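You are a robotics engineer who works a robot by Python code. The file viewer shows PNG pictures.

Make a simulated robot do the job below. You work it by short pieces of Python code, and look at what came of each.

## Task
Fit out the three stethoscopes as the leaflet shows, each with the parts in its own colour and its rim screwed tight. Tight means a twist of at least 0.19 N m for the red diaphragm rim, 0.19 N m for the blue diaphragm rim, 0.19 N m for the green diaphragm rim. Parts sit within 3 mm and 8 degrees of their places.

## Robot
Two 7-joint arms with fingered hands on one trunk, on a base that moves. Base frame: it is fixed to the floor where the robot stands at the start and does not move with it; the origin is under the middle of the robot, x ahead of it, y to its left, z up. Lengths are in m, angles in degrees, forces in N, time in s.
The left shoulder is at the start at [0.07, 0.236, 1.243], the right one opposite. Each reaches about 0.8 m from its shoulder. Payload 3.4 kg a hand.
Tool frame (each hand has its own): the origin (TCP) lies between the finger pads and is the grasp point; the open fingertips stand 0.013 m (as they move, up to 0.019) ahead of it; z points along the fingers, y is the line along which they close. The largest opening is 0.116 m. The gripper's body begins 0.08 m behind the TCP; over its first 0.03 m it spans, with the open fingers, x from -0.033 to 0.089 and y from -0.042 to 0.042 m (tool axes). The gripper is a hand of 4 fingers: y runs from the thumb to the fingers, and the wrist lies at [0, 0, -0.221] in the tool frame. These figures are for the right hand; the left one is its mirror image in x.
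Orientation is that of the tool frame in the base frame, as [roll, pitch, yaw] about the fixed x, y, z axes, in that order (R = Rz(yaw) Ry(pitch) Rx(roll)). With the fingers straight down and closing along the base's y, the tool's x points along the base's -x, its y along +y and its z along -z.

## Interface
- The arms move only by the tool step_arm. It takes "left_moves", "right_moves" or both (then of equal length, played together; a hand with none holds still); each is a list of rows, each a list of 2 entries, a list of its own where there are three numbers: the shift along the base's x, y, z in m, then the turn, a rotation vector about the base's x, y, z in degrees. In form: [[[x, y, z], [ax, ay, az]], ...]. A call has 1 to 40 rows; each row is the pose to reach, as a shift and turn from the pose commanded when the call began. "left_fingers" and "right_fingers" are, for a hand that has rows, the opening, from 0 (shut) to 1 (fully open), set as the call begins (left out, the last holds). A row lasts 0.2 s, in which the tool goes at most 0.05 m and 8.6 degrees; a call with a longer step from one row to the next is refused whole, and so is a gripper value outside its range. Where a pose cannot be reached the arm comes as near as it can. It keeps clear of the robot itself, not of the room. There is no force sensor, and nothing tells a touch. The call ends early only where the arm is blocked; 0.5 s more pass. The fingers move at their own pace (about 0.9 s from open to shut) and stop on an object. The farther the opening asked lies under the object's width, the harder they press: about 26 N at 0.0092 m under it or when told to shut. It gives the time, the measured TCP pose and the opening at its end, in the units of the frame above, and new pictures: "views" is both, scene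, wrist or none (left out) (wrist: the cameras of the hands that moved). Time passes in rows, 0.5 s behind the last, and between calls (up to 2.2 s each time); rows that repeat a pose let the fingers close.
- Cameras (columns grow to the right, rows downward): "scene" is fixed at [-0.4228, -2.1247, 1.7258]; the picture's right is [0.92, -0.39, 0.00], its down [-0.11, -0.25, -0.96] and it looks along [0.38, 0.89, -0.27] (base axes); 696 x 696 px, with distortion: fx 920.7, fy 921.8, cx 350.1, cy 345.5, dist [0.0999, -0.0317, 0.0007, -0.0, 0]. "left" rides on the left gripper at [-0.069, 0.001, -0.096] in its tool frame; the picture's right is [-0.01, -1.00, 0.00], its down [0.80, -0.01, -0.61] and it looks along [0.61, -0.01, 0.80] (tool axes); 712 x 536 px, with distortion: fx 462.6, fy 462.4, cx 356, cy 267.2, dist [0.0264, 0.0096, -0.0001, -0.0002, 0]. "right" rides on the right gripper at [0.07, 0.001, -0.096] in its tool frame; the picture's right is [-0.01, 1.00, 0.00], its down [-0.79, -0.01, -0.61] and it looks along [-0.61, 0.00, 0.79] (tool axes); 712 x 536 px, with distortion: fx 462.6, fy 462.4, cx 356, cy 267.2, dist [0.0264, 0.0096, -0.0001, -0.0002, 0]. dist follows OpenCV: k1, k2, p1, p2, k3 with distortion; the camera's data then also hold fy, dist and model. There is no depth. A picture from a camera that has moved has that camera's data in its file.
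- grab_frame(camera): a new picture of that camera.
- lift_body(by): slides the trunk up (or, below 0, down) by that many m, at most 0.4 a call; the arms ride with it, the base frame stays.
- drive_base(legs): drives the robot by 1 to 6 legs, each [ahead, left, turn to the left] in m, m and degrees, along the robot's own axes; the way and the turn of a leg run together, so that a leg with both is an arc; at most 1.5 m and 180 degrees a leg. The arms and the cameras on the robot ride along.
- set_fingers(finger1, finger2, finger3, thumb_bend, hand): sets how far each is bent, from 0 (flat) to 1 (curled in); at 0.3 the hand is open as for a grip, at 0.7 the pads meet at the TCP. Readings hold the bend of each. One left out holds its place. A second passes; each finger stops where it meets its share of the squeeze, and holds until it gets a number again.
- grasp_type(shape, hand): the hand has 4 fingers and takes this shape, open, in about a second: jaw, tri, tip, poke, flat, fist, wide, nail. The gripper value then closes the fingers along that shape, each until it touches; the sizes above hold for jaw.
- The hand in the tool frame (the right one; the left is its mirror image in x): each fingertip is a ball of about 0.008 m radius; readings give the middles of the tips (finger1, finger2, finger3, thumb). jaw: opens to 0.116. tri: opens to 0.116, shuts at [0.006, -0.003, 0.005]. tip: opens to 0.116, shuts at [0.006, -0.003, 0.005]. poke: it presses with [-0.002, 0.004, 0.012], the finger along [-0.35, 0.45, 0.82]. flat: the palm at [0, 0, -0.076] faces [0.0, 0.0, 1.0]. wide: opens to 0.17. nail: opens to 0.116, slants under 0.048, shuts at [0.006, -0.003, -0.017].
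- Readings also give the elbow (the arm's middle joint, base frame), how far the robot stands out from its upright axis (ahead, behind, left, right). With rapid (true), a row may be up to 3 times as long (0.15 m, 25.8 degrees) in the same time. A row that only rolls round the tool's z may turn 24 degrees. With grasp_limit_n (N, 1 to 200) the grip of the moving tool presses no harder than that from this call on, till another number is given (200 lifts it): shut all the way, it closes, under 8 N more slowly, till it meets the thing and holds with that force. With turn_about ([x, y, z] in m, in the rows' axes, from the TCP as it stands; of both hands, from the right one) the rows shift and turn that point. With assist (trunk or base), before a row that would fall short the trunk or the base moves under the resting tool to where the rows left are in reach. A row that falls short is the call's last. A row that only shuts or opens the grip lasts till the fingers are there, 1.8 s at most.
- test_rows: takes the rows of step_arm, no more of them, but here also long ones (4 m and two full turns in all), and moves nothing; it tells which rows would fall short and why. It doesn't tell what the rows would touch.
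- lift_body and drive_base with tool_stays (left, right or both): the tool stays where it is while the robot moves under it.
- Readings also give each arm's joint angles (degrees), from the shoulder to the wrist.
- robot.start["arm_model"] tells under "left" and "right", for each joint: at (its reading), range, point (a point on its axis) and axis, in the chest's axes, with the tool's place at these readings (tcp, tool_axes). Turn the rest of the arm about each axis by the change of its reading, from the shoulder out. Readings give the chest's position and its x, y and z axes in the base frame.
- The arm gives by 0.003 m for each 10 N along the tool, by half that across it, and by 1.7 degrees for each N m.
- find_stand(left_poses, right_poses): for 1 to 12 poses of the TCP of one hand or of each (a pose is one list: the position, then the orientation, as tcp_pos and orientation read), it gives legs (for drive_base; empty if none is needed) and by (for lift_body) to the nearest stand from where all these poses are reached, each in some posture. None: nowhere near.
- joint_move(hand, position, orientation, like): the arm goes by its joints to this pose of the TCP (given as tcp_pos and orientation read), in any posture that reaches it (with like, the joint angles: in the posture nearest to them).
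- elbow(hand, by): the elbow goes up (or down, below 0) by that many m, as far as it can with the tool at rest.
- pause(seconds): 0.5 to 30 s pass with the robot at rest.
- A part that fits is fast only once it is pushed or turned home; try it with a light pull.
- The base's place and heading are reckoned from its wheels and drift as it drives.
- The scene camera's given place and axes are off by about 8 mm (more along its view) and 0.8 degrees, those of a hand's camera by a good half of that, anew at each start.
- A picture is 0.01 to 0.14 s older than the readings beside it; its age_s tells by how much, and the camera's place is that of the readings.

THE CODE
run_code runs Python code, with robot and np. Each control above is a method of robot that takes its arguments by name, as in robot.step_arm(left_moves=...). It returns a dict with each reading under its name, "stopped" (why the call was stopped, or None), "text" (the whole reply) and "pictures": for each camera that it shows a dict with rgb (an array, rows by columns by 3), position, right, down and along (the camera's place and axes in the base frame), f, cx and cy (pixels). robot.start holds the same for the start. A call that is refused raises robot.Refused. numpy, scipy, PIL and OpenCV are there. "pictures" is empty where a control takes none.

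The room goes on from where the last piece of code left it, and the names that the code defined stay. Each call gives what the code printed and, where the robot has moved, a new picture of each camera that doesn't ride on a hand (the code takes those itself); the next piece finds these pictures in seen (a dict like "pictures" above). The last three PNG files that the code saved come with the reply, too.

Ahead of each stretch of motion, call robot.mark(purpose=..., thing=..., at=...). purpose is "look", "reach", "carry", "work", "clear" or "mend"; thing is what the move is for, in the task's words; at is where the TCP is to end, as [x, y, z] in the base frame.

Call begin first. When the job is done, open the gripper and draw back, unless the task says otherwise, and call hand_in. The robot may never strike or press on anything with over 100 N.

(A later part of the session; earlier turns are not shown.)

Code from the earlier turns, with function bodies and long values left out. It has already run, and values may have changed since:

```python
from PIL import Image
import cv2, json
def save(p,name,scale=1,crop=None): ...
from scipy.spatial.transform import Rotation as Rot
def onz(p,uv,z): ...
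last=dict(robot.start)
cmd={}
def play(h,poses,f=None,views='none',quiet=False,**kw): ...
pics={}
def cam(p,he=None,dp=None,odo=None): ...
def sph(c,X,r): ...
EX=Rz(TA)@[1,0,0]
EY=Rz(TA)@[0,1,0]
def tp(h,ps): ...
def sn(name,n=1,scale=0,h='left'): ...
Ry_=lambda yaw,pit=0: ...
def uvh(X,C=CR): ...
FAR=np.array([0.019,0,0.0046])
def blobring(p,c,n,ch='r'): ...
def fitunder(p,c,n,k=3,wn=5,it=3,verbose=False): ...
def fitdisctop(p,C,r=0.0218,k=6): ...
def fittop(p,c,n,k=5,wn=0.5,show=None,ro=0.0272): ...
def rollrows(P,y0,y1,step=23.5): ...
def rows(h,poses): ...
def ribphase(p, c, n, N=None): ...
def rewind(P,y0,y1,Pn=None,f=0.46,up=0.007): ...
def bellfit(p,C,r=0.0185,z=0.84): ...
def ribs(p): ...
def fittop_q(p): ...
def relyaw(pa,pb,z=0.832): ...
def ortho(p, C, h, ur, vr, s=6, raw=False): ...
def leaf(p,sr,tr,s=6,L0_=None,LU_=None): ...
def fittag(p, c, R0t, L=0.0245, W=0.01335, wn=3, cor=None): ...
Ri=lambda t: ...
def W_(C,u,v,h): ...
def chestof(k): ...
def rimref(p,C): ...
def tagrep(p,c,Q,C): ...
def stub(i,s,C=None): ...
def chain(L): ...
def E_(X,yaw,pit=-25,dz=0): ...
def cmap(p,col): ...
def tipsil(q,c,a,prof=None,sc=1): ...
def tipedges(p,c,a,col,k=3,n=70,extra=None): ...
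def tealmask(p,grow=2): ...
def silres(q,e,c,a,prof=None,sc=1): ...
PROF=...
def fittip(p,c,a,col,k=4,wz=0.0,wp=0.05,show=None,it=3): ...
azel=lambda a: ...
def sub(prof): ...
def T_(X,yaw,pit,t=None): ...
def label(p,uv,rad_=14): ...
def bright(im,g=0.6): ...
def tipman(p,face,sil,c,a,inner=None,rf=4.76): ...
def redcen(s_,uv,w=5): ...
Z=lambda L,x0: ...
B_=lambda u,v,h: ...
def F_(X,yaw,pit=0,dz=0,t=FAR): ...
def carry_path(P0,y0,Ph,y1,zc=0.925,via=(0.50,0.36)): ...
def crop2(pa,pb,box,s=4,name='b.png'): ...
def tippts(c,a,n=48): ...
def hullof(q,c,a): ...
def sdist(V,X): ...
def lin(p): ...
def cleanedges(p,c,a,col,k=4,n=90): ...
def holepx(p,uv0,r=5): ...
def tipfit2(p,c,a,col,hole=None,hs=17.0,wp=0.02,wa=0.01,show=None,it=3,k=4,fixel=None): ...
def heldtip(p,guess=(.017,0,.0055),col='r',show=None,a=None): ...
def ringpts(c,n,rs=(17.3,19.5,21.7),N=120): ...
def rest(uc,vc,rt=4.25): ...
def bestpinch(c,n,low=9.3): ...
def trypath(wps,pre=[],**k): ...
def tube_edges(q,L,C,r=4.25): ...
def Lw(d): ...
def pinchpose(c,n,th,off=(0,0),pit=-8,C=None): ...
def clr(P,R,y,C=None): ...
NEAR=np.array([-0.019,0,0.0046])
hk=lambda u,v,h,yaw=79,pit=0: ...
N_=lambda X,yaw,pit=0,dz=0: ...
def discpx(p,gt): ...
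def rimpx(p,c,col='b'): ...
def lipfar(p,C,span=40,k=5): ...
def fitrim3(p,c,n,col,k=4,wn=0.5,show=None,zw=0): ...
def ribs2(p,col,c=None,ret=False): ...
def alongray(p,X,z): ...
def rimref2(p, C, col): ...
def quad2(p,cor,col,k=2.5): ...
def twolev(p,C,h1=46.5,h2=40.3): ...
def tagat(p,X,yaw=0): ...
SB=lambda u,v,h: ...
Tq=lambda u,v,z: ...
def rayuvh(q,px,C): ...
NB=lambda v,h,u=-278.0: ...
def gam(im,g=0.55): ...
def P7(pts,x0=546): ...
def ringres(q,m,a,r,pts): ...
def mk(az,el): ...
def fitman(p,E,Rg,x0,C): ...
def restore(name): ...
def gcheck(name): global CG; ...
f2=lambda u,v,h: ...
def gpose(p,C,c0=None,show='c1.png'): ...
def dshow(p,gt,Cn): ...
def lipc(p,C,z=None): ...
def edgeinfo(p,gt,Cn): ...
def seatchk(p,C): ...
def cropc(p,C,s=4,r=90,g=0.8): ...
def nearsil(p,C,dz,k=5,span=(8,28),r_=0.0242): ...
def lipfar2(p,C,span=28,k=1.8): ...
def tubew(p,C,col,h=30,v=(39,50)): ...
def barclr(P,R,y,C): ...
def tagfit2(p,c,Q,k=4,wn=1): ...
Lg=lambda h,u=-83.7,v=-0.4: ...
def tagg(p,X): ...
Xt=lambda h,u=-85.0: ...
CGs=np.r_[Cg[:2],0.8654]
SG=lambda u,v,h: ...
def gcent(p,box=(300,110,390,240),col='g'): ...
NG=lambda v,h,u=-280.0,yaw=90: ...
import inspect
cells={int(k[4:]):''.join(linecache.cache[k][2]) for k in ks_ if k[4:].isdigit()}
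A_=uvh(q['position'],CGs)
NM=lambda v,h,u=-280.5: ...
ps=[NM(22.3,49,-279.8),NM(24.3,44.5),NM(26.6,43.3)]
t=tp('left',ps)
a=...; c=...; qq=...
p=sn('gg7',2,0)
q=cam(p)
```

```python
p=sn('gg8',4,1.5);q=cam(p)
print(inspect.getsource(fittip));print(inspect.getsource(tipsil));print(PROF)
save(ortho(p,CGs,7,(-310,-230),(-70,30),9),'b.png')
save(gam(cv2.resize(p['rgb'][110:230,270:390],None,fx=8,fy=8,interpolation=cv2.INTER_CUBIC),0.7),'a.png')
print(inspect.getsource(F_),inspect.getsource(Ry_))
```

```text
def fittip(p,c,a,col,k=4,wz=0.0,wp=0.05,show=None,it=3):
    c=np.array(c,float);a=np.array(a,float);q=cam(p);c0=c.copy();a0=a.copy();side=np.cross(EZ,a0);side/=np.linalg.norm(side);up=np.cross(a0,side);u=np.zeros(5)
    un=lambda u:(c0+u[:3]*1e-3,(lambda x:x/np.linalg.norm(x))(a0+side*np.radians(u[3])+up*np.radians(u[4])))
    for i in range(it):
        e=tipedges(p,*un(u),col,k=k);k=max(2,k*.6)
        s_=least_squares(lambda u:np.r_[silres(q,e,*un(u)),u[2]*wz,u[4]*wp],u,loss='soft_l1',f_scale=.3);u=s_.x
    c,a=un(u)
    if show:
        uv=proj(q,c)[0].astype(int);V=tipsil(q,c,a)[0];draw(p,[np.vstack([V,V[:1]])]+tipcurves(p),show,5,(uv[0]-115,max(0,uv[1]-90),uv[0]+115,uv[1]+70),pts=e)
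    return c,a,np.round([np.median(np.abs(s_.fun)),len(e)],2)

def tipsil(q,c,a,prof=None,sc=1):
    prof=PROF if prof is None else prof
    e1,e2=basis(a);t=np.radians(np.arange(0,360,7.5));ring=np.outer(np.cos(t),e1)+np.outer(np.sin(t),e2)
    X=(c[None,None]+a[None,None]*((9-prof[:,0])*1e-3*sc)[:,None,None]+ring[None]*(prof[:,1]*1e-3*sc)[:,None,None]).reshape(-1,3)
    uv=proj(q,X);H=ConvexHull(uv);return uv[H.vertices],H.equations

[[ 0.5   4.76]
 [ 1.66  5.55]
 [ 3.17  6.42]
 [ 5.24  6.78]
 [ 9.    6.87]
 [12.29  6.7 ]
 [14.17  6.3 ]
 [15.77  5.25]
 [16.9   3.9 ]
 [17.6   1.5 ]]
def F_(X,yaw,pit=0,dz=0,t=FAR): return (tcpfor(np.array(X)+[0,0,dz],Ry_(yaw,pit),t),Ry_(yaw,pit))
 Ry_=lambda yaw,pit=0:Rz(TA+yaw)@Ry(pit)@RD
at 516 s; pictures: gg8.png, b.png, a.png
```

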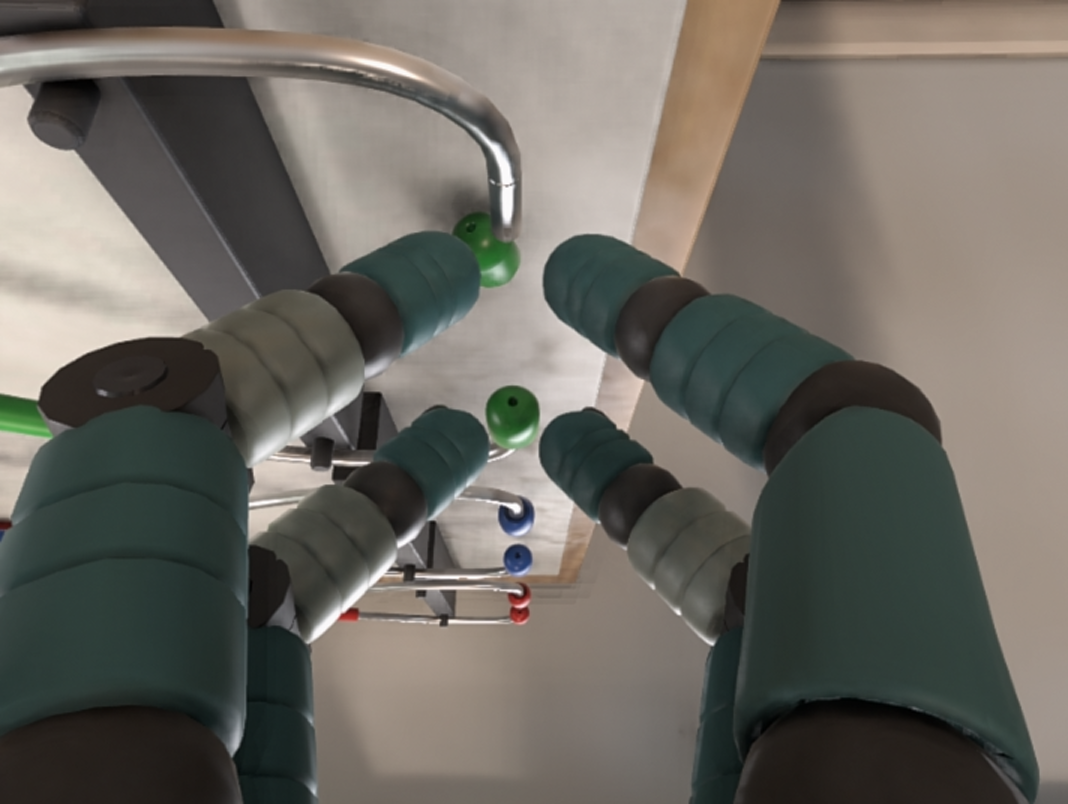

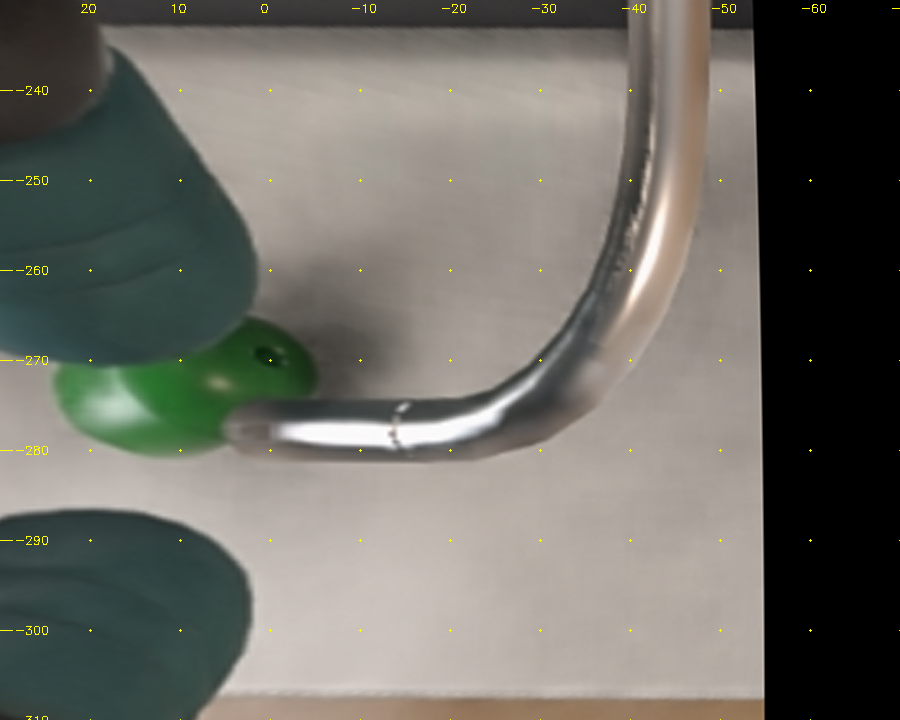

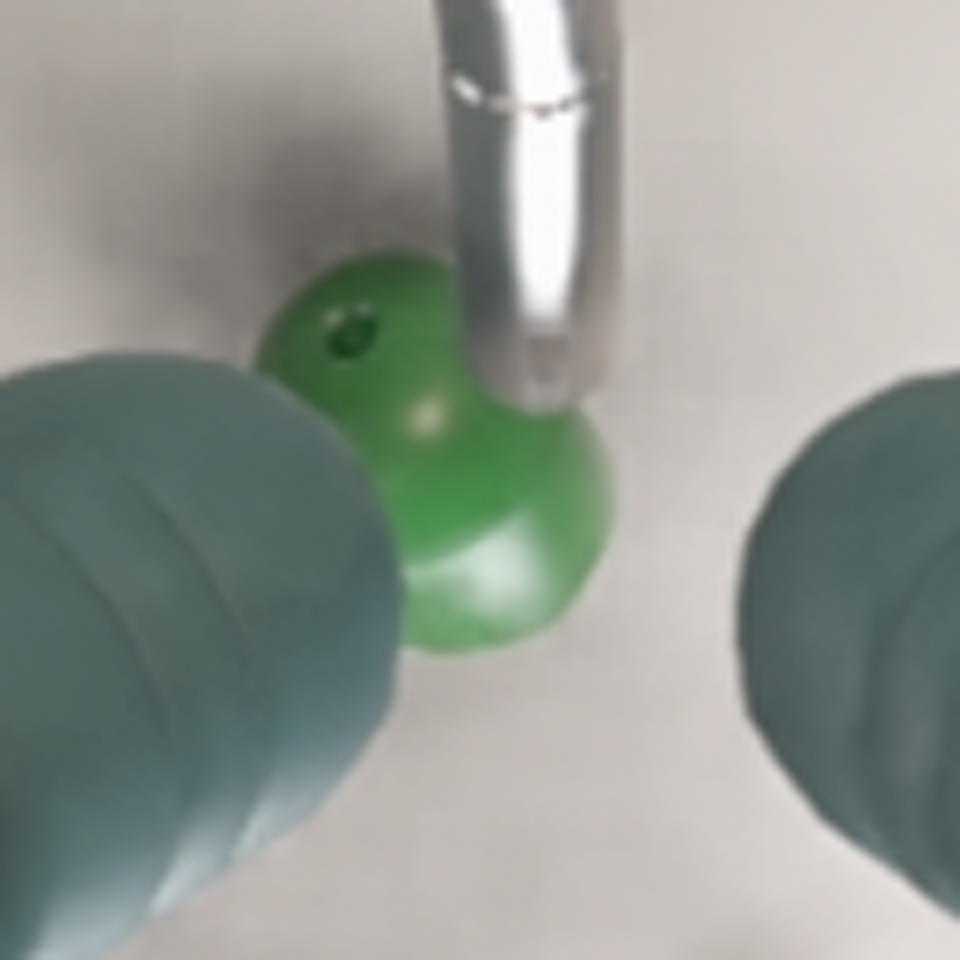

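```python
p=pics['gg8'];q=cam(p)
for k in range(294,306):
    print('---',k);print(cells[k][:520])
for k in ['p3','p5','p7','p10','gf13','gg7']:
    P_,R_=pics[k]['cmd'];print(k,pics[k]['q'],Rot.from_matrix(R_).as_euler('xyz',degrees=True).round(1))
print([ (j['range']) for j in robot.start['arm_model']['left']['joints']] if 'joints' in robot.start['arm_model']['left'] else robot.start['arm_model']['left'])
Image.fromarray(np.hstack([pics[k]['rgb'][150:450,200:500] for k in ['p4','p5','p7','p9']])).save('a.png')
```

```text
--- 294
robot.mark(purpose='work',thing='first blue ear tip',at=[float(x) for x in np.round(F_(SB(-277.8,-37,38),90,-28)[0],4)])
r=play('left',[F_(SB(-277.9,-29.6,44.0),90,-28)])
p=sn('p6',4);P,R=cmd['left']
o5=tipfit2(p,P+R@np.array([.018,0,.0075]),-EY,'b',None,show='a.png');print('held',(intool(o5[0])*1000).round(1),uvh(o5[0],CBl),azel(o5[1]),o5[2], uvh(o5[0]+o5[1]*0.0085,CBl))
crop2(pics['p5'],p,(290,240,420,400),5)
save(ortho(p,CBl,38,(-300,-250),(-75,60),9),'c1.png')

--- 295
r=play('left',[cmd['left'],F_(SB(-278.3,-27.6,38.1),90,-28)],0.145)
p=sn('p7',4);P,R=cmd['left']
o5=tipfit2(p,o5[0],-EY,'b',None,show='a.png');print('held',(intool(o5[0])*1000).round(1),uvh(o5[0],CBl),azel(o5[1]),o5[2], uvh(o5[0]+o5[1]*0.0085,CBl))
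save(ortho(p,CBl,38,(-300,-250),(-75,60),9),'c1.png')

--- 296
r=play('left',[F_(SB(-278.2,-27.7,37.8),90,-28)],0.0,grasp_limit_n=30);print(last['left_fingertips'])
p=sn('p8',4);P,R=cmd['left']
o5=tipfit2(p,o5[0],-EY,'b',None,show='a.png',wp=0.2);print('held',(intool(o5[0])*1000).round(1),uvh(o5[0],CBl),azel(o5[1]),o5[2], uvh(o5[0]+o5[1]*0.0085,CBl))
crop2(pics['p7'],p,(290,240,420,400),5)

--- 297
r=play('left',[F_(SB(-278.5,v,37.7),90,-28) for v in (-30,-33.5,-37.5,-41.3)],0.0)
p=sn('p9',4)
crop2(pics['p8'],p,(290,240,420,400),5)
save(ortho(p,CBl,38,(-300,-250),(-75,60),9),'c1.png')

--- 298
r=play('left',[F_(SB(-278.5,-35.6,37.7),90,-28)],0.0)
p=sn('p10',4)
crop2(pics['p9'],p,(290,240,420,400),5)
save(ortho(p,CBl,38,(-300,-250),(-75,60),9),'c1.png')

--- 299
import inspect
for f in [play,smooth,tp,chain,rows,F_,N_,tcpfor,sn,pics,ortho,fittip,tipfit2,save]:
    try: print(inspect.getsource(f))
    except Exception as e: print(f,e)
print(cmd, FAR, NEAR)
print(tB,aB,yB)
--- 300
for f in [play,smooth,tp,chain,rows,F_,N_,tcpfor,sn,SB,W_,uvh,cam]:
    try: print(inspect.getsource(f))
    except Exception as e: print('ERR',str(e)[:50])
print(type(src), list(src.keys())[-8:])
--- 301
P0,R0c=cmd['left']
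w=[F_(SB(-277,-35,75),90,-25), N_((0.52,0.25,0.92),80,0), N_((0.572,0.09,0.885),yB,26), N_(tB,yB,28,0.028)]
ps=[(P0,R0c)]+smooth('left',w,blend=0.03)
print(len(ps),tp('left',ps))
for P,R in ps: print(np.round(P+R@FAR,3),np.round(P+R@NEAR,3))
--- 302
robot.mark(purpose='reach',thing='second blue ear tip',at=N_(tB,yB,28)[0].tolist())
r=play('left',ps,f=0.155,grasp_limit_n=2)
p=sn('b2h',2,1.3)
c,a,q_=fittip(p,tB,aB,'b',show='a.png');print(c,a,azel(a),q_)
--- 303
p=pics['b2h']
q=cam(p)
# seed from image centre
c0=onz(q,[435/1.3,118/1.3],0.8355) if True else None
print(c0)
c0=np.array(c0).reshape(-1)[:3]
c,a,q_=fittip(p,c0,aB,'b',k=3,wz=0.3,show='a.png');print(c,a,azel(a),q_)
c2,a2,q_=fittip(p,c0,aB,'b',k=3,wz=0.0);print(c2,a2,azel(a2),q_)
im=ortho(p,np.r_[tB[:2],0.8355],36,(-40,45),(-50,40),10);save(im,'b.png')
--- 304
Cq=np.r_[tB[:2],0.8355]
# find stored pictures that see this spot from other directions
cands=[]
for k,pp in pics.items():
    try:
        q=cam(pp);uv=proj(q,Cq)[0];d=Cq-q['position']
        if d@q['along']>0 and 20<uv[0]<690 and 10<uv[1]<400 and np.linalg.norm(d)<0.22: cands.append((k,np.round(uv),np.round(d*1e3)))
    except Exception as e: pass
for c_ in cands: print(c_)
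print(list(pics.keys()))
--- 305
ims=[]
for k in ['b3','t1','u1','o2','p2','b2h']:
    im=ortho(pics[k],np.r_[tB[:2],0.8310],36,(-35,25),(-35,35),6);cv2.putText(im,k,(200,340),0,.8,(0,0,255),2);ims.append(im)
save(np.vstack([np.hstack(ims[:3]),np.hstack(ims[3:])]),'a.png')
p3 [47.5, 15.9, -78.0, 64.9, -134.8, 99.5, 74.9] [180.   28.  -86.8]
p5 [27.5, 91.1, -95.4, 131.5, -146.2, 73.3, 92.8] [180.   28.  -82.8]
p7 [27.1, 90.6, -95.5, 130.8, -146.5, 72.8, 93.0] [180.   28.  -82.8]
p10 [27.3, 89.0, -94.9, 130.9, -146.1, 74.4, 93.6] [180.   28.  -82.8]
gf13 [18.8, 99.8, -94.3, 125.4, -142.1, 0.9, 82.2] [180.  -28.  -82.8]
gg7 [33.1, 58.5, -87.1, 126.1, -136.3, 99.8, -77.1] [180.  -28.   97.2]
{'at': [74.09, 63.67, -49.17, 131.47, -77.28, 114.32, -21.96], 'range': [[-66.0, 170.0], [-23.0, 147.0], [-147.0, 147.0], [2.0, 144.0], [-164.0, 164.0], [-115.0, 115.0], [-172.0, 172.0]], 'point': [[0.0665, 0.1682, 0.0004], [0.0665, 0.2351, 0.0005], [0.1015, 0.3086, -0.0093], [0.207, 0.4706, -0.0195], [0.2649, 0.4014, 0.0265], [0.3349, 0.2269, 0.1116], [0.3352, 0.227, 0.0566]], 'axis': [[0.0, -1.0, -0.0008], [0.2715, -0.0008, 0.9625], [-0.4269, -0.8963, 0.1197], [0.3586, -0.2893, -0.8875], [-0.3392, 0.8453, -0.4127], [0.9273, 0.3744, 0.0046], [-0.0046, -0.0008, 1.0]], 'slides': [False, False, False, False, False, False, False], 'tcp': [0.3359, 0.2271, -0.1098], 'tool_axes': [[-1.0, -0.0005, -0.0046], [-0.0005, 1.0, 0.0008], [0.0046, 0.0008, -1.0]]}
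at 516 s; pictures: a.png
```

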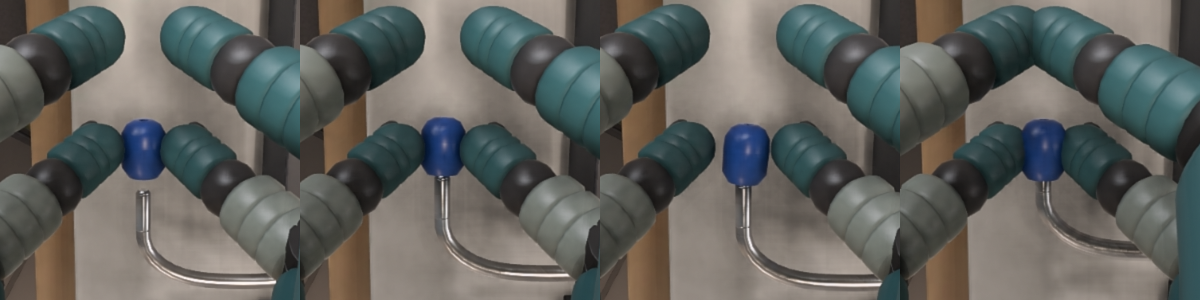

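```python
p=pics['gg8'];q=cam(p)
for az in (105,115,125):
    a0=mk(az,0);c,a,qq=fittip(p,SG(-273,8,7),a0,'g',k=5,wp=0.5,show='a.png');print(uvh(c,CGs),azel(a),qq, 'at h 6.9:',uvh(alongray(p,c,CGs[2]-0.036+0.0069),CGs))
hx=np.array([270+352/8-0.5,110+335/8-0.5])
for hh in (5,7,9): print('small hole at h',hh,uvh(np.array(onz(q,hx,CGs[2]+(hh-36)*1e-3)).reshape(-1)[:3],CGs))
P_,R_=p['cmd']
def intoolplane(p,px,x):
    q=cam(p);P_,R_=p['cmd'];X=np.array(onz(q,px,q['position'][2]-0.05)).reshape(-1)[:3];o=R_.T@(q['position']-P_);d=R_.T@(X-q['position']);t=(x-o[0])/d[0];Y=o+t*d
    return (Y*1e3).round(1),np.linalg.norm(t*d)*1e3
for nm,px,x in [('tipball L',(435,277),-0.019),('distal L',(348,325),-0.019),('distal R',(668,328),-0.019),('mid face L',(130,375),-0.030),('mid L',(150,420),-0.019),('mid R',(850,440),-0.019),('far distal L',(385,503),0.019),('far distal R',(640,503),0.019)]:
    print(nm,intoolplane(p,np.array(px)/1.5,x))
print(p['tips'],pics['gg2']['tips'],pics['p7']['tips'],pics['p9']['tips'])
save(np.hstack([ortho(pics['gg8'],CGs,34.6,(-300,-190),(-90,90),5)]),'b.png')
print([k for k in pics.keys()][-60:])
```

```text
[-272.5    5.9    8.8] [105.9   0.4] [ 0.28 38.  ] at h 6.9: [-272.3    8.4    6.9]
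[-272.5    6.     8.8] [106.2   0.4] [ 0.28 38.  ] at h 6.9: [-272.3    8.4    6.9]
[-272.5    5.8    8.9] [105.8   0.3] [ 0.31 38.  ] at h 6.9: [-272.3    8.4    6.9]
small hole at h 5 [-269.3    2.6    5. ]
small hole at h 7 [-269.6    0.1    7. ]
small hole at h 9 [-269.9   -2.3    9. ]
tipball L (array([-19. ,  12.8,   5.1]), np.float64(118.38727854638493))
distal L (array([-19. ,  23.8, -10.6]), np.float64(106.96782809987683))
distal R (array([-19. , -23.5, -10.8]), np.float64(105.43302511368474))
mid face L (array([-30. ,  38.5, -39.6]), np.float64(84.14077700616912))
mid L (array([-19. ,  42.7, -33.3]), np.float64(96.34948815739116))
mid R (array([-19. , -41. , -36.3]), np.float64(90.89398253287722))
far distal L (array([19. , 23.1, -9.6]), np.float64(130.5875297490634))
far distal R (array([ 19. , -23.4,  -9.3]), np.float64(129.8153229289915))
[[-0.0193  0.0123  0.0041]
 [ 0.0191  0.0119  0.0049]
 [ 0.0194 -0.0123  0.0035]
 [-0.0178 -0.0114  0.0041]] [[-0.0195  0.0173  0.0041]
 [ 0.019   0.0169  0.0045]
 [ 0.0187 -0.0171  0.0051]
 [-0.0178 -0.0173  0.0054]] [[-0.0195  0.016   0.0043]
 [ 0.0192  0.0163  0.0052]
 [ 0.019  -0.0158  0.0059]
 [-0.0189 -0.0158  0.0047]] [[-0.018   0.0051  0.0044]
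 [ 0.0194  0.0109  0.0043]
 [ 0.0196 -0.0114  0.0039]
 [-0.0193 -0.0026  0.0034]]
['gb1', 'gb2', 'gb3', 'gb4', 'gb5', 'gb6', 'gb7', 'gb8', 'gb9', 'gc1', 'gc2', 'gc3', 'gc4', 'gc5', 'gc6', 'gc7', 'gc8', 'gc9', 'gd1', 'gd2', 'gd3', 'gd4', 'gd5', 'gd6', 'gd7', 'ge1', 'ge2', 'ge3', 'ge4', 'ge5', 'ge6', 'ge7', 'ge8', 'ge9', 'ge10', 'ge11', 'ge12', 'gf1', 'gf2', 'gf3', 'gf4', 'gf5', 'gf6', 'gf7', 'gf8', 'gf9', 'gf10', 'gf11', 'gf12', 'gf13', 'gf14', 'gf15', 'gg1', 'gg2', 'gg3', 'gg4', 'gg5', 'gg6', 'gg7', 'gg8']
at 516 s; pictures: a.png, b.png
```

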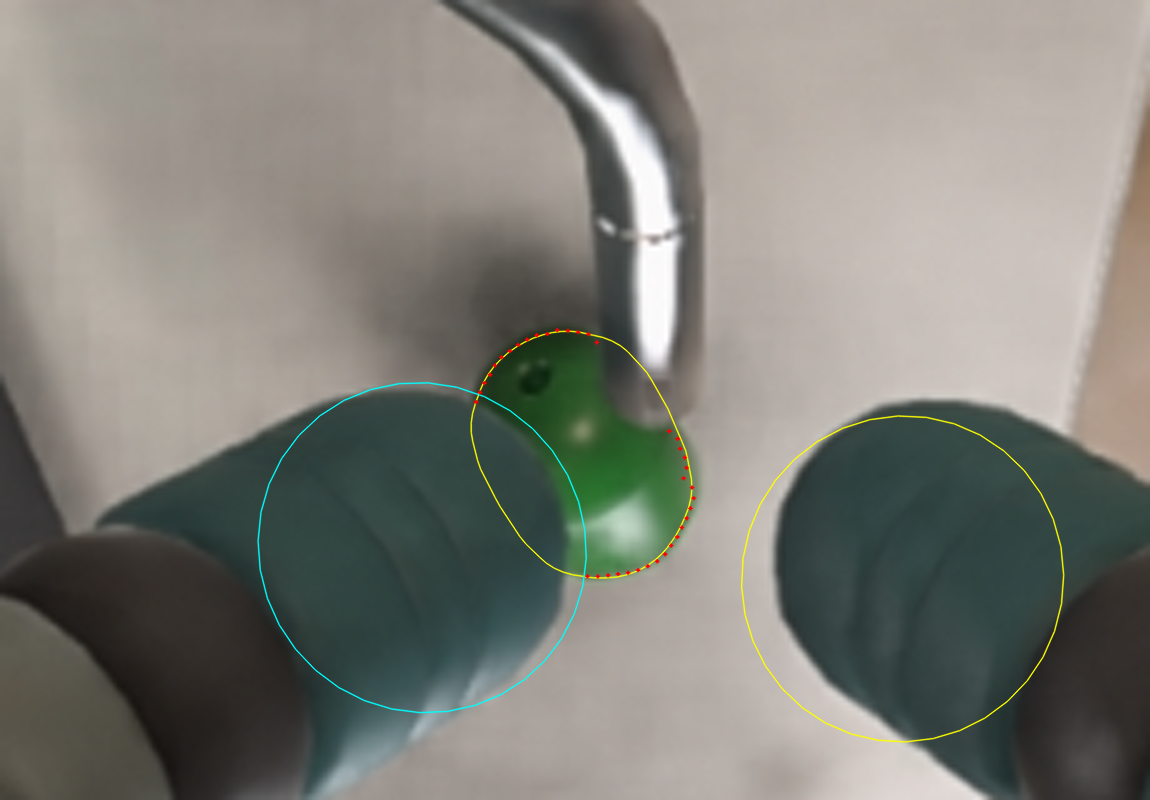

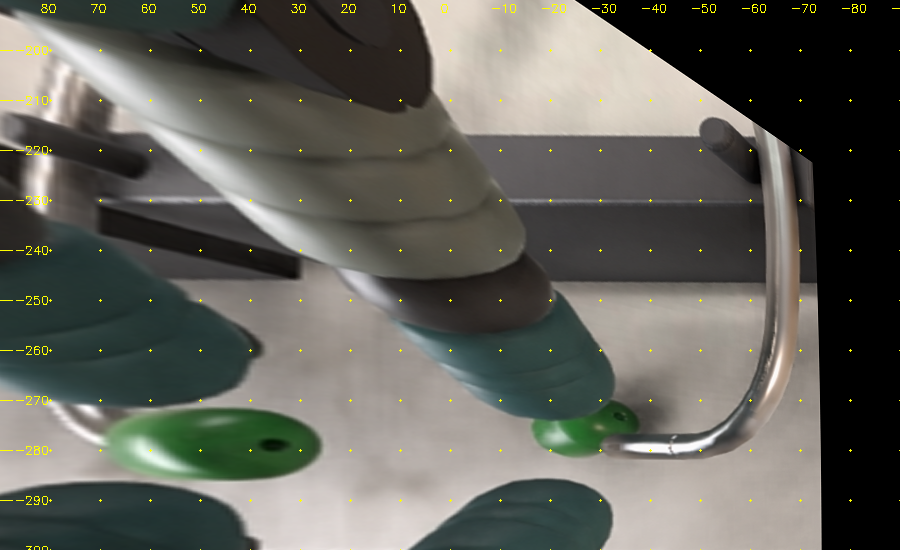

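```python
def fingerpts(yt):
    # joint centres (y,z) in mm for a tip at y=yt
    d=yt-12.3
    return [(yt,4.6,8.0),(23.6+0.9*d,-10.5+0.05*d,8.3),(41.5+0.55*d,-35+0.1*d,10.0),(33,-80,11.0)]
def drawhand(p,yt,name):
    q=cam(p);P_,R_=p['cmd'];cs=[]
    for x in (-19,19):
        for s in (-1,1):
            for y,z,r_ in fingerpts(yt)[:3]: cs.append(sph(q,P_+R_@np.array([x,s*y,z])*1e-3,r_*1e-3))
    im=cv2.resize(gam(p['rgb'],0.7),None,fx=1.6,fy=1.6,interpolation=cv2.INTER_CUBIC)
    for c_ in cs: cv2.polylines(im,[np.round((np.array(c_)+0.5)*1.6).astype(np.int32)],True,(255,255,0),1)
    save(im,name)
drawhand(pics['gg2'],17.2,'a.png');drawhand(pics['gg8'],12.2,'b.png')
im=[ortho(pics[k],CGs,37,(-310,-195),(-100,100),4.5) for k in ('gf8','gg5')]
save(np.vstack(im),'c1.png')
```

```text
at 516 s; pictures: a.png, b.png, c1.png
```

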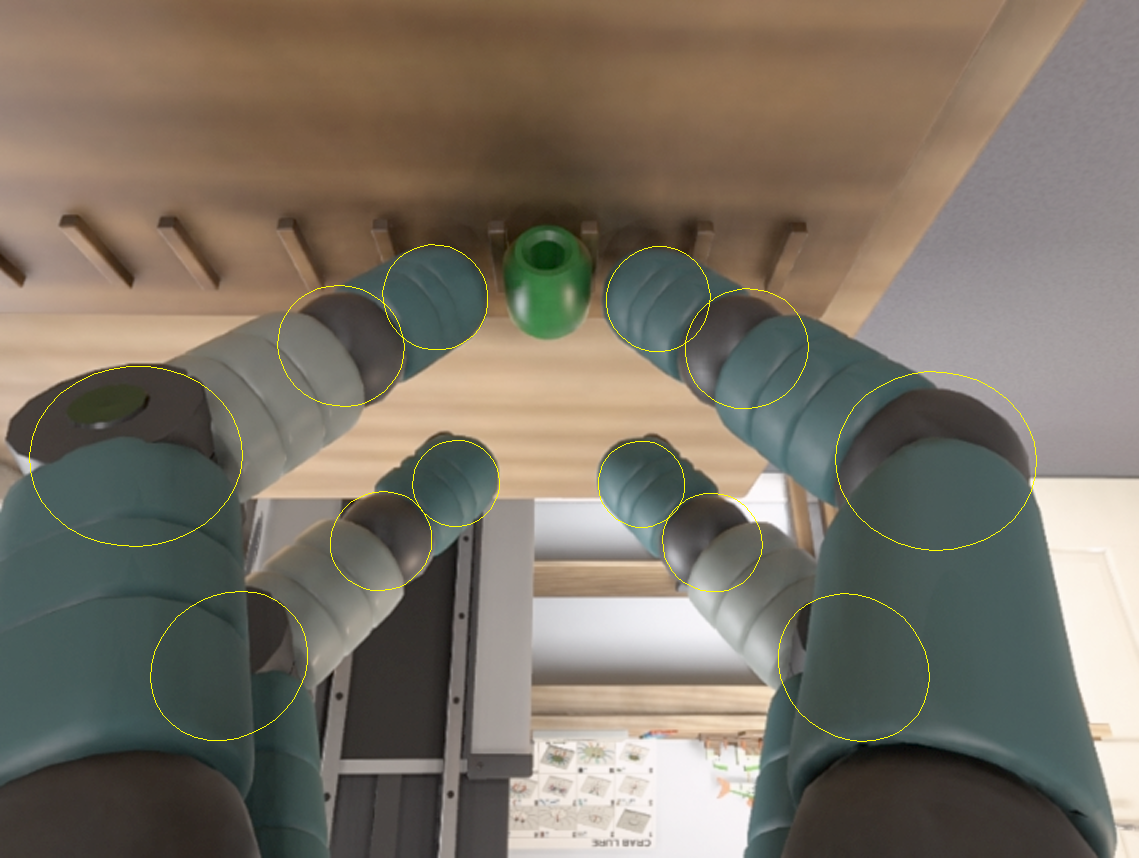

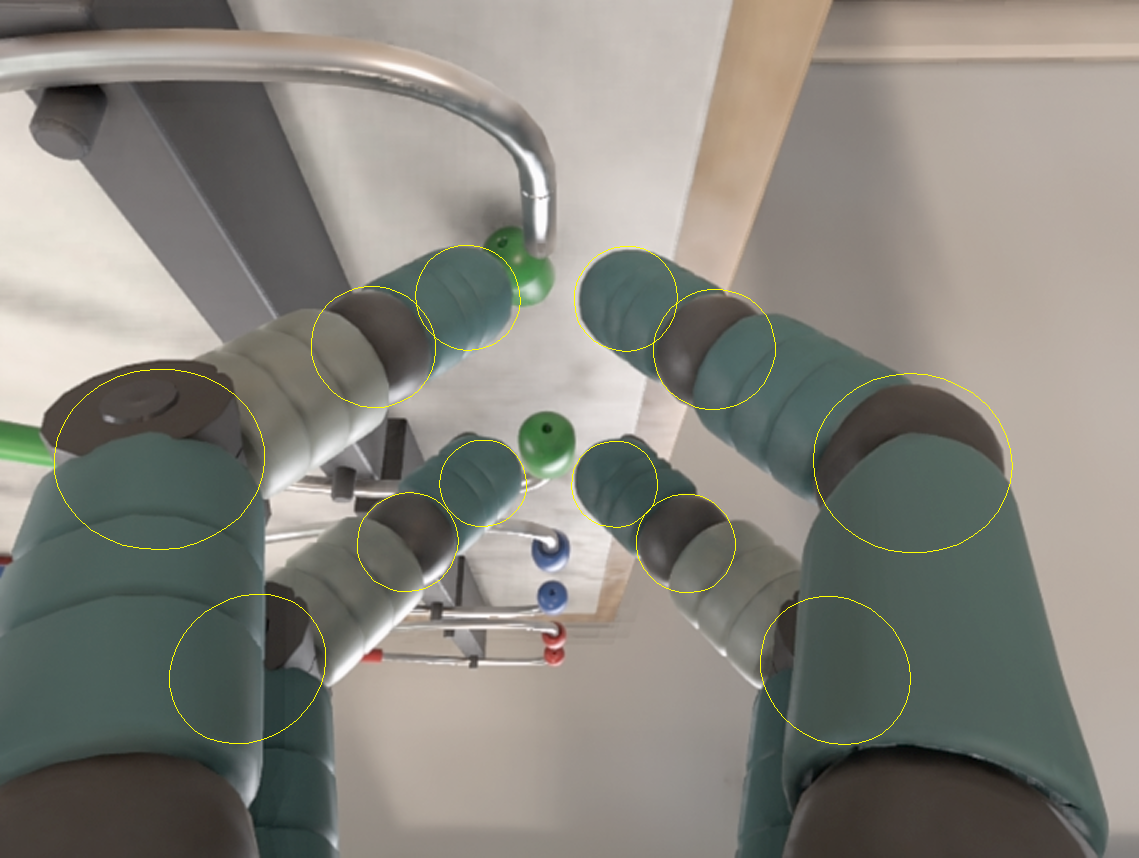

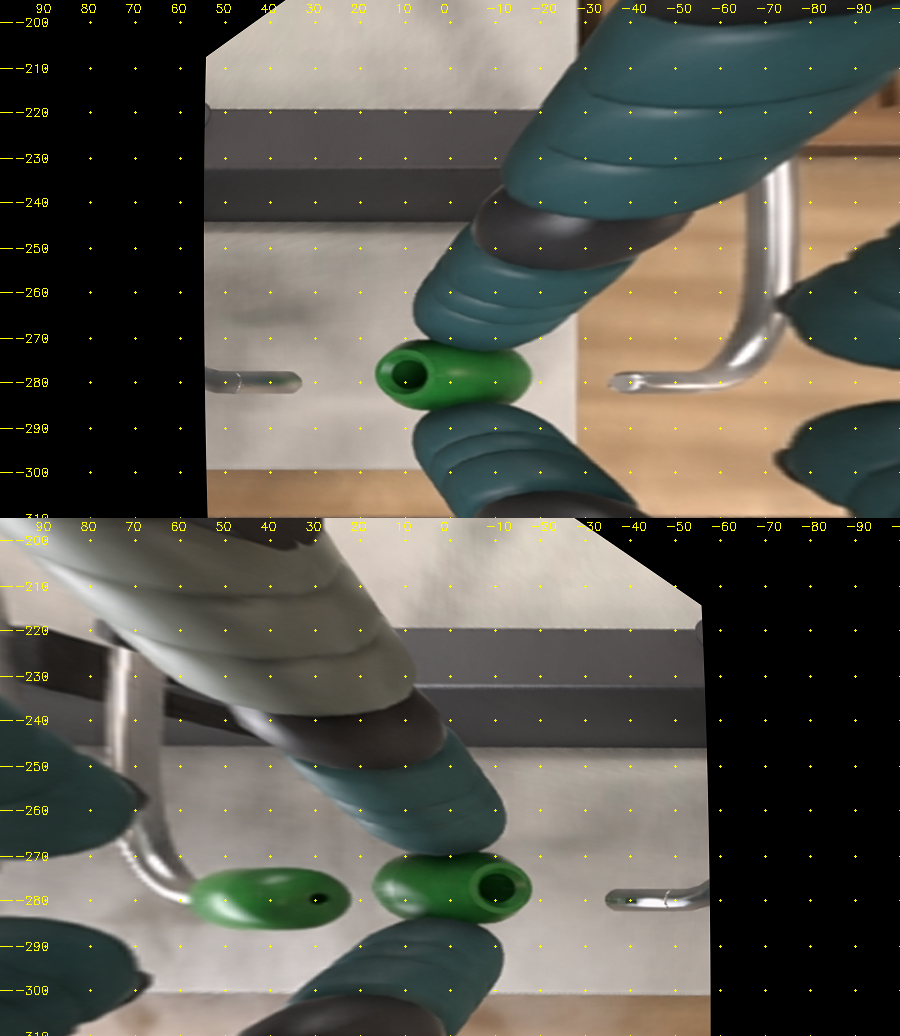

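```python
def handballs(P_,R_,yt):
    J=np.array(fingerpts(yt));S=np.vstack([J[i]+(J[i+1]-J[i])*t for i in range(3) for t in np.arange(8)/8]+[J[-1]])
    out=[]
    for x in (-19,19):
        for s in (-1,1):
            X=P_+np.c_[np.full(len(S),x),s*S[:,0],S[:,1]]@R_.T*1e-3
            U=np.c_[(X-CGs)@EX*1e3,(X-CGs)@EY*1e3,(X[:,2]-CGs[2])*1e3+36]
            out.append(np.c_[U,S[:,2]])
    return np.vstack(out)
def polyd(pl,n=12): pl=np.array(pl,float);return np.vstack([pl[i]+(pl[i+1]-pl[i])*t for i in range(len(pl)-1) for t in np.arange(n)/n])
TUBm=polyd([(-279.6,-36.5,37),(-279.6,-52,37),(-275,-61,37),(-262,-67.5,37),(-220,-69,37)])
TUBp=polyd([(-279.6,47,37),(-279.6,51,37),(-275,60,37),(-262,66.5,37),(-220,68,37)])
TIPp=polyd([(-279.6,35.3,37),(-279.6,43,37)])
PEG=np.vstack([polyd([(-223,s*61,34),(-223,s*61,48)]) for s in (-1,1)])
def clear(P_,R_,yt):
    B=handballs(P_,R_,yt);du=np.maximum(np.maximum(-231-B[:,0],B[:,0]+217),0);dh=np.maximum(B[:,2]-34.6,0)
    d=lambda O,r_:(np.linalg.norm(B[:,None,:3]-O[None],axis=2)-B[:,3:4]-r_).min()
    return np.round([(np.hypot(du,dh)-B[:,3]).min(),d(TUBm,2.5),d(TUBp,2.5),d(TIPp,6.9),d(PEG,3.2),(B[:,2]-B[:,3]).min()-1.9],1)
def GP(u,v,h,az,pit,roll=0,t=FAR):
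    a_=mk(az,0);R_=Rot.from_rotvec(a_*np.radians(roll)).as_matrix()@Ry_(az-180,-pit)
    return (SG(u,v,h)-R_@t,R_)
print('bar, -v tube, +v tube, fitted tip, pegs, board')
for pit in (20,28,35,40,45,50,55):
    for az in (100,106,112):
        for roll in (0,-4):
            a_=mk(az,0);c_=np.array([-272.5,6])+1.0*np.array([np.cos(np.radians(az)),np.sin(np.radians(az))])
            g=GP(*c_,10.2+abs(roll)*0.28,az,pit,roll)
            cs=np.min([clear(g[0]+[0,0,dz*1e-3],g[1],16.6) for dz in range(0,45,2)],axis=0)
            print(pit,az,roll,clear(*g,16.6),cs)
```

```text
bar, -v tube, +v tube, fitted tip, pegs, board
20 100 0 [-2.   2.6 28.4 21.9 20.4  0.3] [-2.  -4.2 28.4 17.7 20.4  0.3]
20 100 -4 [ 1.8  3.4 30.1 22.9 22.6  0.3] [ 1.8 -3.8 30.1 17.7 22.6  0.3]
20 106 0 [-1.  -0.5 24.5 22.4 17.7  0.3] [-1.  -5.9 24.5 18.  17.7  0.3]
20 106 -4 [ 2.1  0.4 26.3 20.7 20.   0.3] [ 2.1 -6.2 26.3 18.  20.   0.3]
20 112 0 [-2.7 -3.6 20.6 19.8 15.8  0.3] [-2.7 -6.2 20.6 16.4 15.8  0.3]
20 112 -4 [ 0.2 -2.7 22.9 18.2 18.2  0.3] [ 0.2 -6.6 22.9 16.2 18.2  0.3]
28 100 0 [-2.5  1.6 22.1 20.7 14.7  0.3] [-2.5 -2.1 22.1 17.4 14.7  0.3]
28 100 -4 [ 1.3  2.1 24.2 21.9 17.5  0.3] [ 1.3 -1.7 24.2 17.5 17.5  0.3]
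28 106 0 [-0.4 -0.7 18.6 21.3 13.4  0.3] [-0.4 -3.8 18.6 17.8 13.4  0.3]
28 106 -4 [ 3.3 -0.3 21.  19.5 16.   0.3] [ 3.3 -4.  21.  17.6 16.   0.3]
28 112 0 [ 0.6 -2.6 15.4 18.5 12.9  0.3] [ 0.6 -3.8 15.4 15.8 12.9  0.3]
28 112 -4 [ 3.6 -2.5 17.7 16.8 15.2  0.3] [ 3.6 -4.5 17.7 15.5 15.2  0.3]
35 100 0 [-3.2  1.3 15.9 19.9 10.2  0.3] [-3.2  0.3 15.9 16.9 10.2  0.3]
35 100 -4 [ 0.6  1.7 18.4 21.2 13.4  0.3] [ 0.6  0.7 18.4 17.1 13.4  0.3]
35 106 0 [-0.8 -0.2 12.9 20.5 10.5  0.3] [-0.8 -1.5 12.9 17.4 10.5  0.3]
35 106 -4 [ 3.  -0.3 15.6 18.7 13.1  0.3] [ 3.  -1.7 15.6 17.  13.1  0.3]
35 112 0 [ 2.3 -1.1 10.1 17.7 11.2  0.3] [ 2.3 -1.6 10.1 15.1 11.2  0.3]
35 112 -4 [ 5.8 -1.5 12.9 15.9 13.3  0.3] [ 5.8 -2.5 12.9 14.7 13.3  0.3]
40 100 0 [-4.2  2.4 11.2 19.6  7.6  0.3] [-4.2  2.2 11.2 16.5  7.6  0.3]
40 100 -4 [-0.2  2.8 14.  20.8 10.6  0.3] [-0.2  2.6 14.  16.7 10.6  0.3]
40 106 0 [-1.4  0.7  8.6 20.1  9.   0.3] [-1.4  0.5  8.6 16.9  9.   0.3]
40 106 -4 [ 2.5  0.6 11.5 18.3 11.3  0.3] [ 2.5  0.3 11.5 16.6 11.3  0.3]
40 112 0 [ 2.   0.2  6.1 17.4 10.3  0.3] [ 2.  -0.   6.1 14.6 10.3  0.3]
40 112 -4 [ 5.7 -0.6  9.1 15.5 12.4  0.3] [ 5.7 -0.9  9.1 14.1 12.4  0.3]
45 100 0 [-5.3  4.4  6.4 19.4  5.8  0.3] [-5.3  4.4  6.4 16.   5.8  0.3]
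45 100 -4 [-1.3  4.8  9.4 20.6  8.4  0.3] [-1.3  4.8  9.4 16.3  8.4  0.3]
45 106 0 [-2.   2.7  4.1 20.   7.9  0.3] [-2.   2.7  4.1 16.5  7.9  0.3]
45 106 -4 [ 1.8  2.5  7.2 18.  10.1  0.3] [ 1.8  2.5  7.2 16.1 10.1  0.3]
45 112 0 [ 2.   1.9  1.8 17.2  9.7  0.3] [ 2.   1.9  1.8 14.1  9.7  0.3]
45 112 -4 [ 5.4  1.1  5.1 15.2 11.8  0.3] [ 5.4  1.1  5.1 13.6 11.8  0.3]
50 100 0 [-6.2  7.   1.5 19.4  4.7  0.3] [-6.2  7.   1.5 15.6  4.7  0.3]
50 100 -4 [-2.6  7.3  4.5 20.6  6.9  0.3] [-2.6  7.3  4.5 15.9  6.9  0.3]
50 106 0 [-2.1  5.3 -0.7 20.   7.3  0.3] [-2.1  5.3 -0.7 16.1  7.3  0.3]
50 106 -4 [ 0.8  5.1  2.7 18.   9.1  0.3] [ 0.8  5.1  2.7 15.7  9.1  0.3]
50 112 0 [ 2.5  4.3 -2.2 17.2  9.5  0.3] [ 2.5  4.3 -2.2 13.6  9.5  0.3]
50 112 -4 [ 5.   3.6  0.8 15.1 11.3  0.3] [ 5.   3.6  0.8 13.1 11.3  0.3]
55 100 0 [-6.   9.9 -3.6 19.6  4.   0.3] [-6.   9.9 -3.6 15.2  4.   0.3]
55 100 -4 [-3.9 10.2 -0.4 20.7  6.   0.3] [-3.9 10.2 -0.4 15.5  6.   0.3]
55 106 0 [-1.5  8.2 -5.6 20.2  6.7  0.3] [-1.5  8.2 -5.6 15.7  6.7  0.3]
55 106 -4 [ 0.3  8.1 -2.  18.1  8.3  0.3] [ 0.3  8.1 -2.  15.3  8.2  0.3]
55 112 0 [ 3.2  7.  -6.7 17.4  9.5  0.3] [ 3.2  7.  -6.7 13.2  9.4  0.3]
55 112 -4 [ 4.9  6.4 -3.5 15.3 11.1  0.3] [ 4.9  6.4 -3.5 12.7 11.1  0.3]
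at 516 s; pictures: none, as the robot has not moved
```

```python
AZ,PIT,ROL=108,46,-4
def interpF(g0,g1,n,t=FAR,bump=0,ease=True):
    X0=g0[0]+g0[1]@t;X1_=g1[0]+g1[1]@t;rv=Rot.from_matrix(g1[1]@g0[1].T).as_rotvec()
    sp=np.ones(n)
    if ease and n>2: sp[0]=0.6;sp[-1]=0.5
    out=[]
    for s in np.cumsum(sp)/sp.sum():
        R_=Rot.from_rotvec(rv*s).as_matrix()@g0[1];X=X0+(X1_-X0)*s+[0,0,bump*np.sin(np.pi*s)]
        out.append((X-R_@t,R_))
    return out
gh=GP(-272.8,8.0,40,AZ,PIT,ROL)
ps=interpF(cmd['left'],gh,10,bump=0.008)
for g in ps: print(uvh(g[0]+g[1]@FAR,CGs),uvh(g[0]+g[1]@NEAR,CGs),clear(*g,16.6))
gp=GP(-272.8,7,11.3,AZ,PIT,ROL)
def spinpath(g0,g1,n,bump=0.0,t=FAR,sign=1):
    # tool axis swings directly, the spin about it is spread evenly
    z0,z1=g0[1][:,2],g1[1][:,2];ax=np.cross(z0,z1);an=np.arctan2(np.linalg.norm(ax),z0@z1);ax/=np.linalg.norm(ax)
    M=(Rot.from_rotvec(ax*an).as_matrix()@g0[1]).T@g1[1];ph=np.arctan2(M[1,0],M[0,0])
    if ph*sign>0: ph-=2*np.pi*sign
    X0=g0[0]+g0[1]@t;X1_=g1[0]+g1[1]@t;sp=np.ones(n);sp[0]=0.6;sp[-1]=0.5;out=[]
    for s in np.cumsum(sp)/sp.sum():
        R_=Rot.from_rotvec(ax*an*s).as_matrix()@g0[1]@Rot.from_rotvec([0,0,ph*s]).as_matrix();X=X0+(X1_-X0)*s+[0,0,bump*np.sin(np.pi*s)]
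        out.append((X-R_@t,R_))
    return out,np.degrees([an,ph])
gl=GP(-273,7,55,AZ,PIT,ROL);gf=GP(-279.6,-15,56,270,PIT,0)
sp_,ang=spinpath(gl,gf,24,0.012);print(ang)
print(tp('left',ps+[gp,gl]+sp_[1::2]+[GP(-279.6,-42,38,270,PIT,0)]))
t=tp('left',ps);print(t)
```

```text
[-279.8    2.1   61.8] [-279.   -32.8   46.8] [24.3  8.4 43.3 29.6 25.  36.6]
[-279.     2.8   62. ] [-277.   -33.9   52. ] [26.4  9.6 42.8 29.3 30.1 41.4]
[-278.2    3.5   61.6] [-275.   -34.1   57. ] [28.1 11.9 42.1 28.5 33.8 46. ]
[-277.3    4.2   60.6] [-273.2  -33.6   61.3] [30.  14.6 41.  27.4 36.  49.4]
[-276.5    4.9   58.7] [-271.5  -32.3   64.7] [30.7 17.1 39.4 25.9 37.6 47.3]
[-275.7    5.6   55.8] [-270.1  -30.3   67.1] [28.4 19.  37.4 24.1 39.4 44.3]
[-274.9    6.3   52. ] [-268.8  -27.5   68.3] [25.6 20.2 35.2 21.9 41.1 40.6]
[-274.     7.    47.5] [-267.7  -24.    68.6] [22.6 21.  32.8 19.6 33.1 36.2]
[-273.2    7.7   42.6] [-266.8  -20.    67.9] [19.4 21.5 29.5 17.5 24.  31.4]
[-272.8    8.    40. ] [-266.5  -17.7   67.3] [17.7 21.8 25.8 16.4 19.5 28.9]
[  89.9987 -154.4533]
left hand would fall short: row 7, 8, 9, 10, 11, 12, 13, 14, 15, 16, 17, 18, 19, 20, 21, 22, 23, 24, 25 (row 7: joint 3, 5 at its end (1 is at the shoulder); short by 0.002 m and 5.0 degrees; another posture of the arm reaches the last pose; with assist the ro
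left hand would fall short: row 7, 8, 9, 10 (row 7: joint 3, 5 at its end (1 is at the shoulder); short by 0.002 m and 5.0 degrees; another posture of the arm reaches the last pose; with assist the robot looks for a place from which the rows are in reach)
at 516 s; pictures: scene
```

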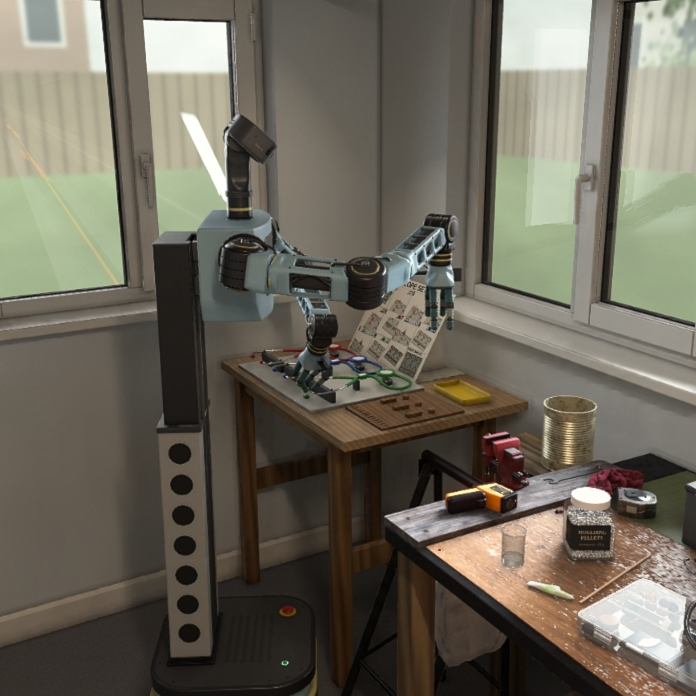

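```python
AM=robot.start['arm_model']['left']
print([k for k in last.keys() if 'chest' in k]);print({k:last[k] for k in last if 'chest' in k})
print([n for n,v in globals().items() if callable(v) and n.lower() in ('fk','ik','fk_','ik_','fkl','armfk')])
res=[]
for azm in (50,60,70,80,90,100):
    for pm in (28,40):
        gm=GP(-275,6,52,azm,pm,0)
        ps=interpF(cmd['left'],gm,int(np.ceil((pm+28+abs(azm-90)*0.6)/7.5))+1,bump=0.006,ease=False)
        ps+=interpF(gm,gh,int(np.ceil((abs(108-azm)+46-pm)/7.5))+1,ease=False)
        print(azm,pm,len(ps),tp('left',ps+[gp])[:150])
```

```text
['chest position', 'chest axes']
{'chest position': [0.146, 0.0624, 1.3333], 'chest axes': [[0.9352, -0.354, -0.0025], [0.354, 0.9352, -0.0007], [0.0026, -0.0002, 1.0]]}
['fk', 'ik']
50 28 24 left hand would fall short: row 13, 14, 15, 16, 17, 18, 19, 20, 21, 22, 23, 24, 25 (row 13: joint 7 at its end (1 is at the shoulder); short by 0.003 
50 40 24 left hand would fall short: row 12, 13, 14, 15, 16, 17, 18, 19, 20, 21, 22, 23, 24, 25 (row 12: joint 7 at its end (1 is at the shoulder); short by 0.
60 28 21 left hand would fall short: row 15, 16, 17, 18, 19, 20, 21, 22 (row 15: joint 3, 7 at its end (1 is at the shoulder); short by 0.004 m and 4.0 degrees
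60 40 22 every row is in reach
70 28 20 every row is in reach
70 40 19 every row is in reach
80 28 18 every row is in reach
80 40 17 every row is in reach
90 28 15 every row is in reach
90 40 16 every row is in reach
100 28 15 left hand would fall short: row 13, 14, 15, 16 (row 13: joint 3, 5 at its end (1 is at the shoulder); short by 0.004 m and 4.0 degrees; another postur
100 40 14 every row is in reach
at 516 s; pictures: scene
```

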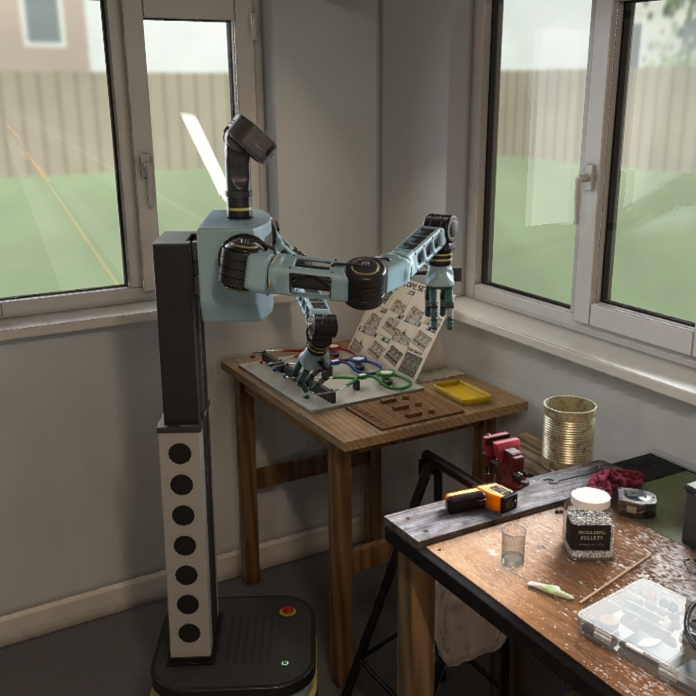

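```python
def viapath(gs,n,t=FAR,sign=1,ease=True):
    # tool axis and pinch point pass through the waypoints, spin spread evenly
    Z=[g[1][:,2] for g in gs];X=[g[0]+g[1]@t for g in gs];A=[];AX=[]
    for i in range(len(gs)-1):
        ax=np.cross(Z[i],Z[i+1]);A.append(np.arctan2(np.linalg.norm(ax),Z[i]@Z[i+1]));AX.append(ax/np.linalg.norm(ax))
    cum=np.r_[0,np.cumsum(A)]/np.sum(A)
    def swing(s):
        R_=gs[0][1];Xs=X[0]
        for i in range(len(A)):
            f_=np.clip((s-cum[i])/(cum[i+1]-cum[i]),0,1);R_=Rot.from_rotvec(AX[i]*A[i]*f_).as_matrix()@R_;Xs=Xs+(X[i+1]-X[i])*f_
        return R_,Xs
    M=swing(1)[0].T@gs[-1][1];ph=np.arctan2(M[1,0],M[0,0])
    if sign and ph*sign>0: ph-=2*np.pi*sign
    sp=np.ones(n)
    if ease: sp[0]=0.6;sp[-1]=0.5
    out=[]
    for s in np.cumsum(sp)/sp.sum():
        R_,Xs=swing(s);R_=R_@Rot.from_rotvec([0,0,ph*s]).as_matrix();out.append((Xs-R_@t,R_))
    return out
def maxturn(ps,g0=None):
    Rs=[(g0 or cmd['left'])[1]]+[g[1] for g in ps];return max(np.degrees(Rot.from_matrix(Rs[i+1]@Rs[i].T).magnitude()) for i in range(len(ps)))
ps=viapath([cmd['left'],GP(-277,4,64,270,0.1,0),GP(-275,6,54,90,38,0),gh],12,sign=0)
print(maxturn(ps),np.min([clear(*g,16.6) for g in ps],axis=0),tp('left',ps))
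back=viapath([gl,GP(-275,3,66,90,38,0),GP(-277,-5,70,270,0.1,0),gf],24)
print(maxturn(back,gl),np.min([clear(*g,15) for g in back],axis=0))
t=tp('left',ps+[gp,gl]+back+[GP(-279.6,-42,38,270,PIT,0)]);print(t)
if t.startswith('every') and maxturn(ps)<8.6:
    robot.mark(purpose='mend',thing='second green ear tip (dropped on the board)',at=gp[0].round(4).tolist())
    play('left',ps,f=0.15,grasp_limit_n=3)
    p=sn('gh1',4,1.5);print(p['tips'])
    save(ortho(p,CGs,8.7,(-310,-215),(-75,75),7),'a.png');save(ortho(p,CGs,37,(-310,-215),(-75,75),7),'b.png')
```

```text
7.509746097802781 [17.7  8.9 25.8 16.4 19.5 28.9] every row is in reach
8.521268867122004 [24.5 20.9 31.9 20.8 27.2 46.1]
every row is in reach
left t=518.6 pos [0.4393 0.266  0.8866] rpy [174.7, 46.1, 111.2] err mm [-2.1  1.   0.4] deg [-0.34  0.2  -0.19] w 0.0184 q [15.9, 93.9, -103.1, 120.8, -100.8, -31.1, -132.7] elb [0.3856, 0.5183, 1.3236] stopped None
[[-0.0187  0.0165  0.0049]
 [ 0.0188  0.0166  0.0047]
 [ 0.018  -0.0173  0.0041]
 [-0.0179 -0.0166  0.005 ]]
at 519 s; pictures: scene, gh1.png, a.png, b.png
```

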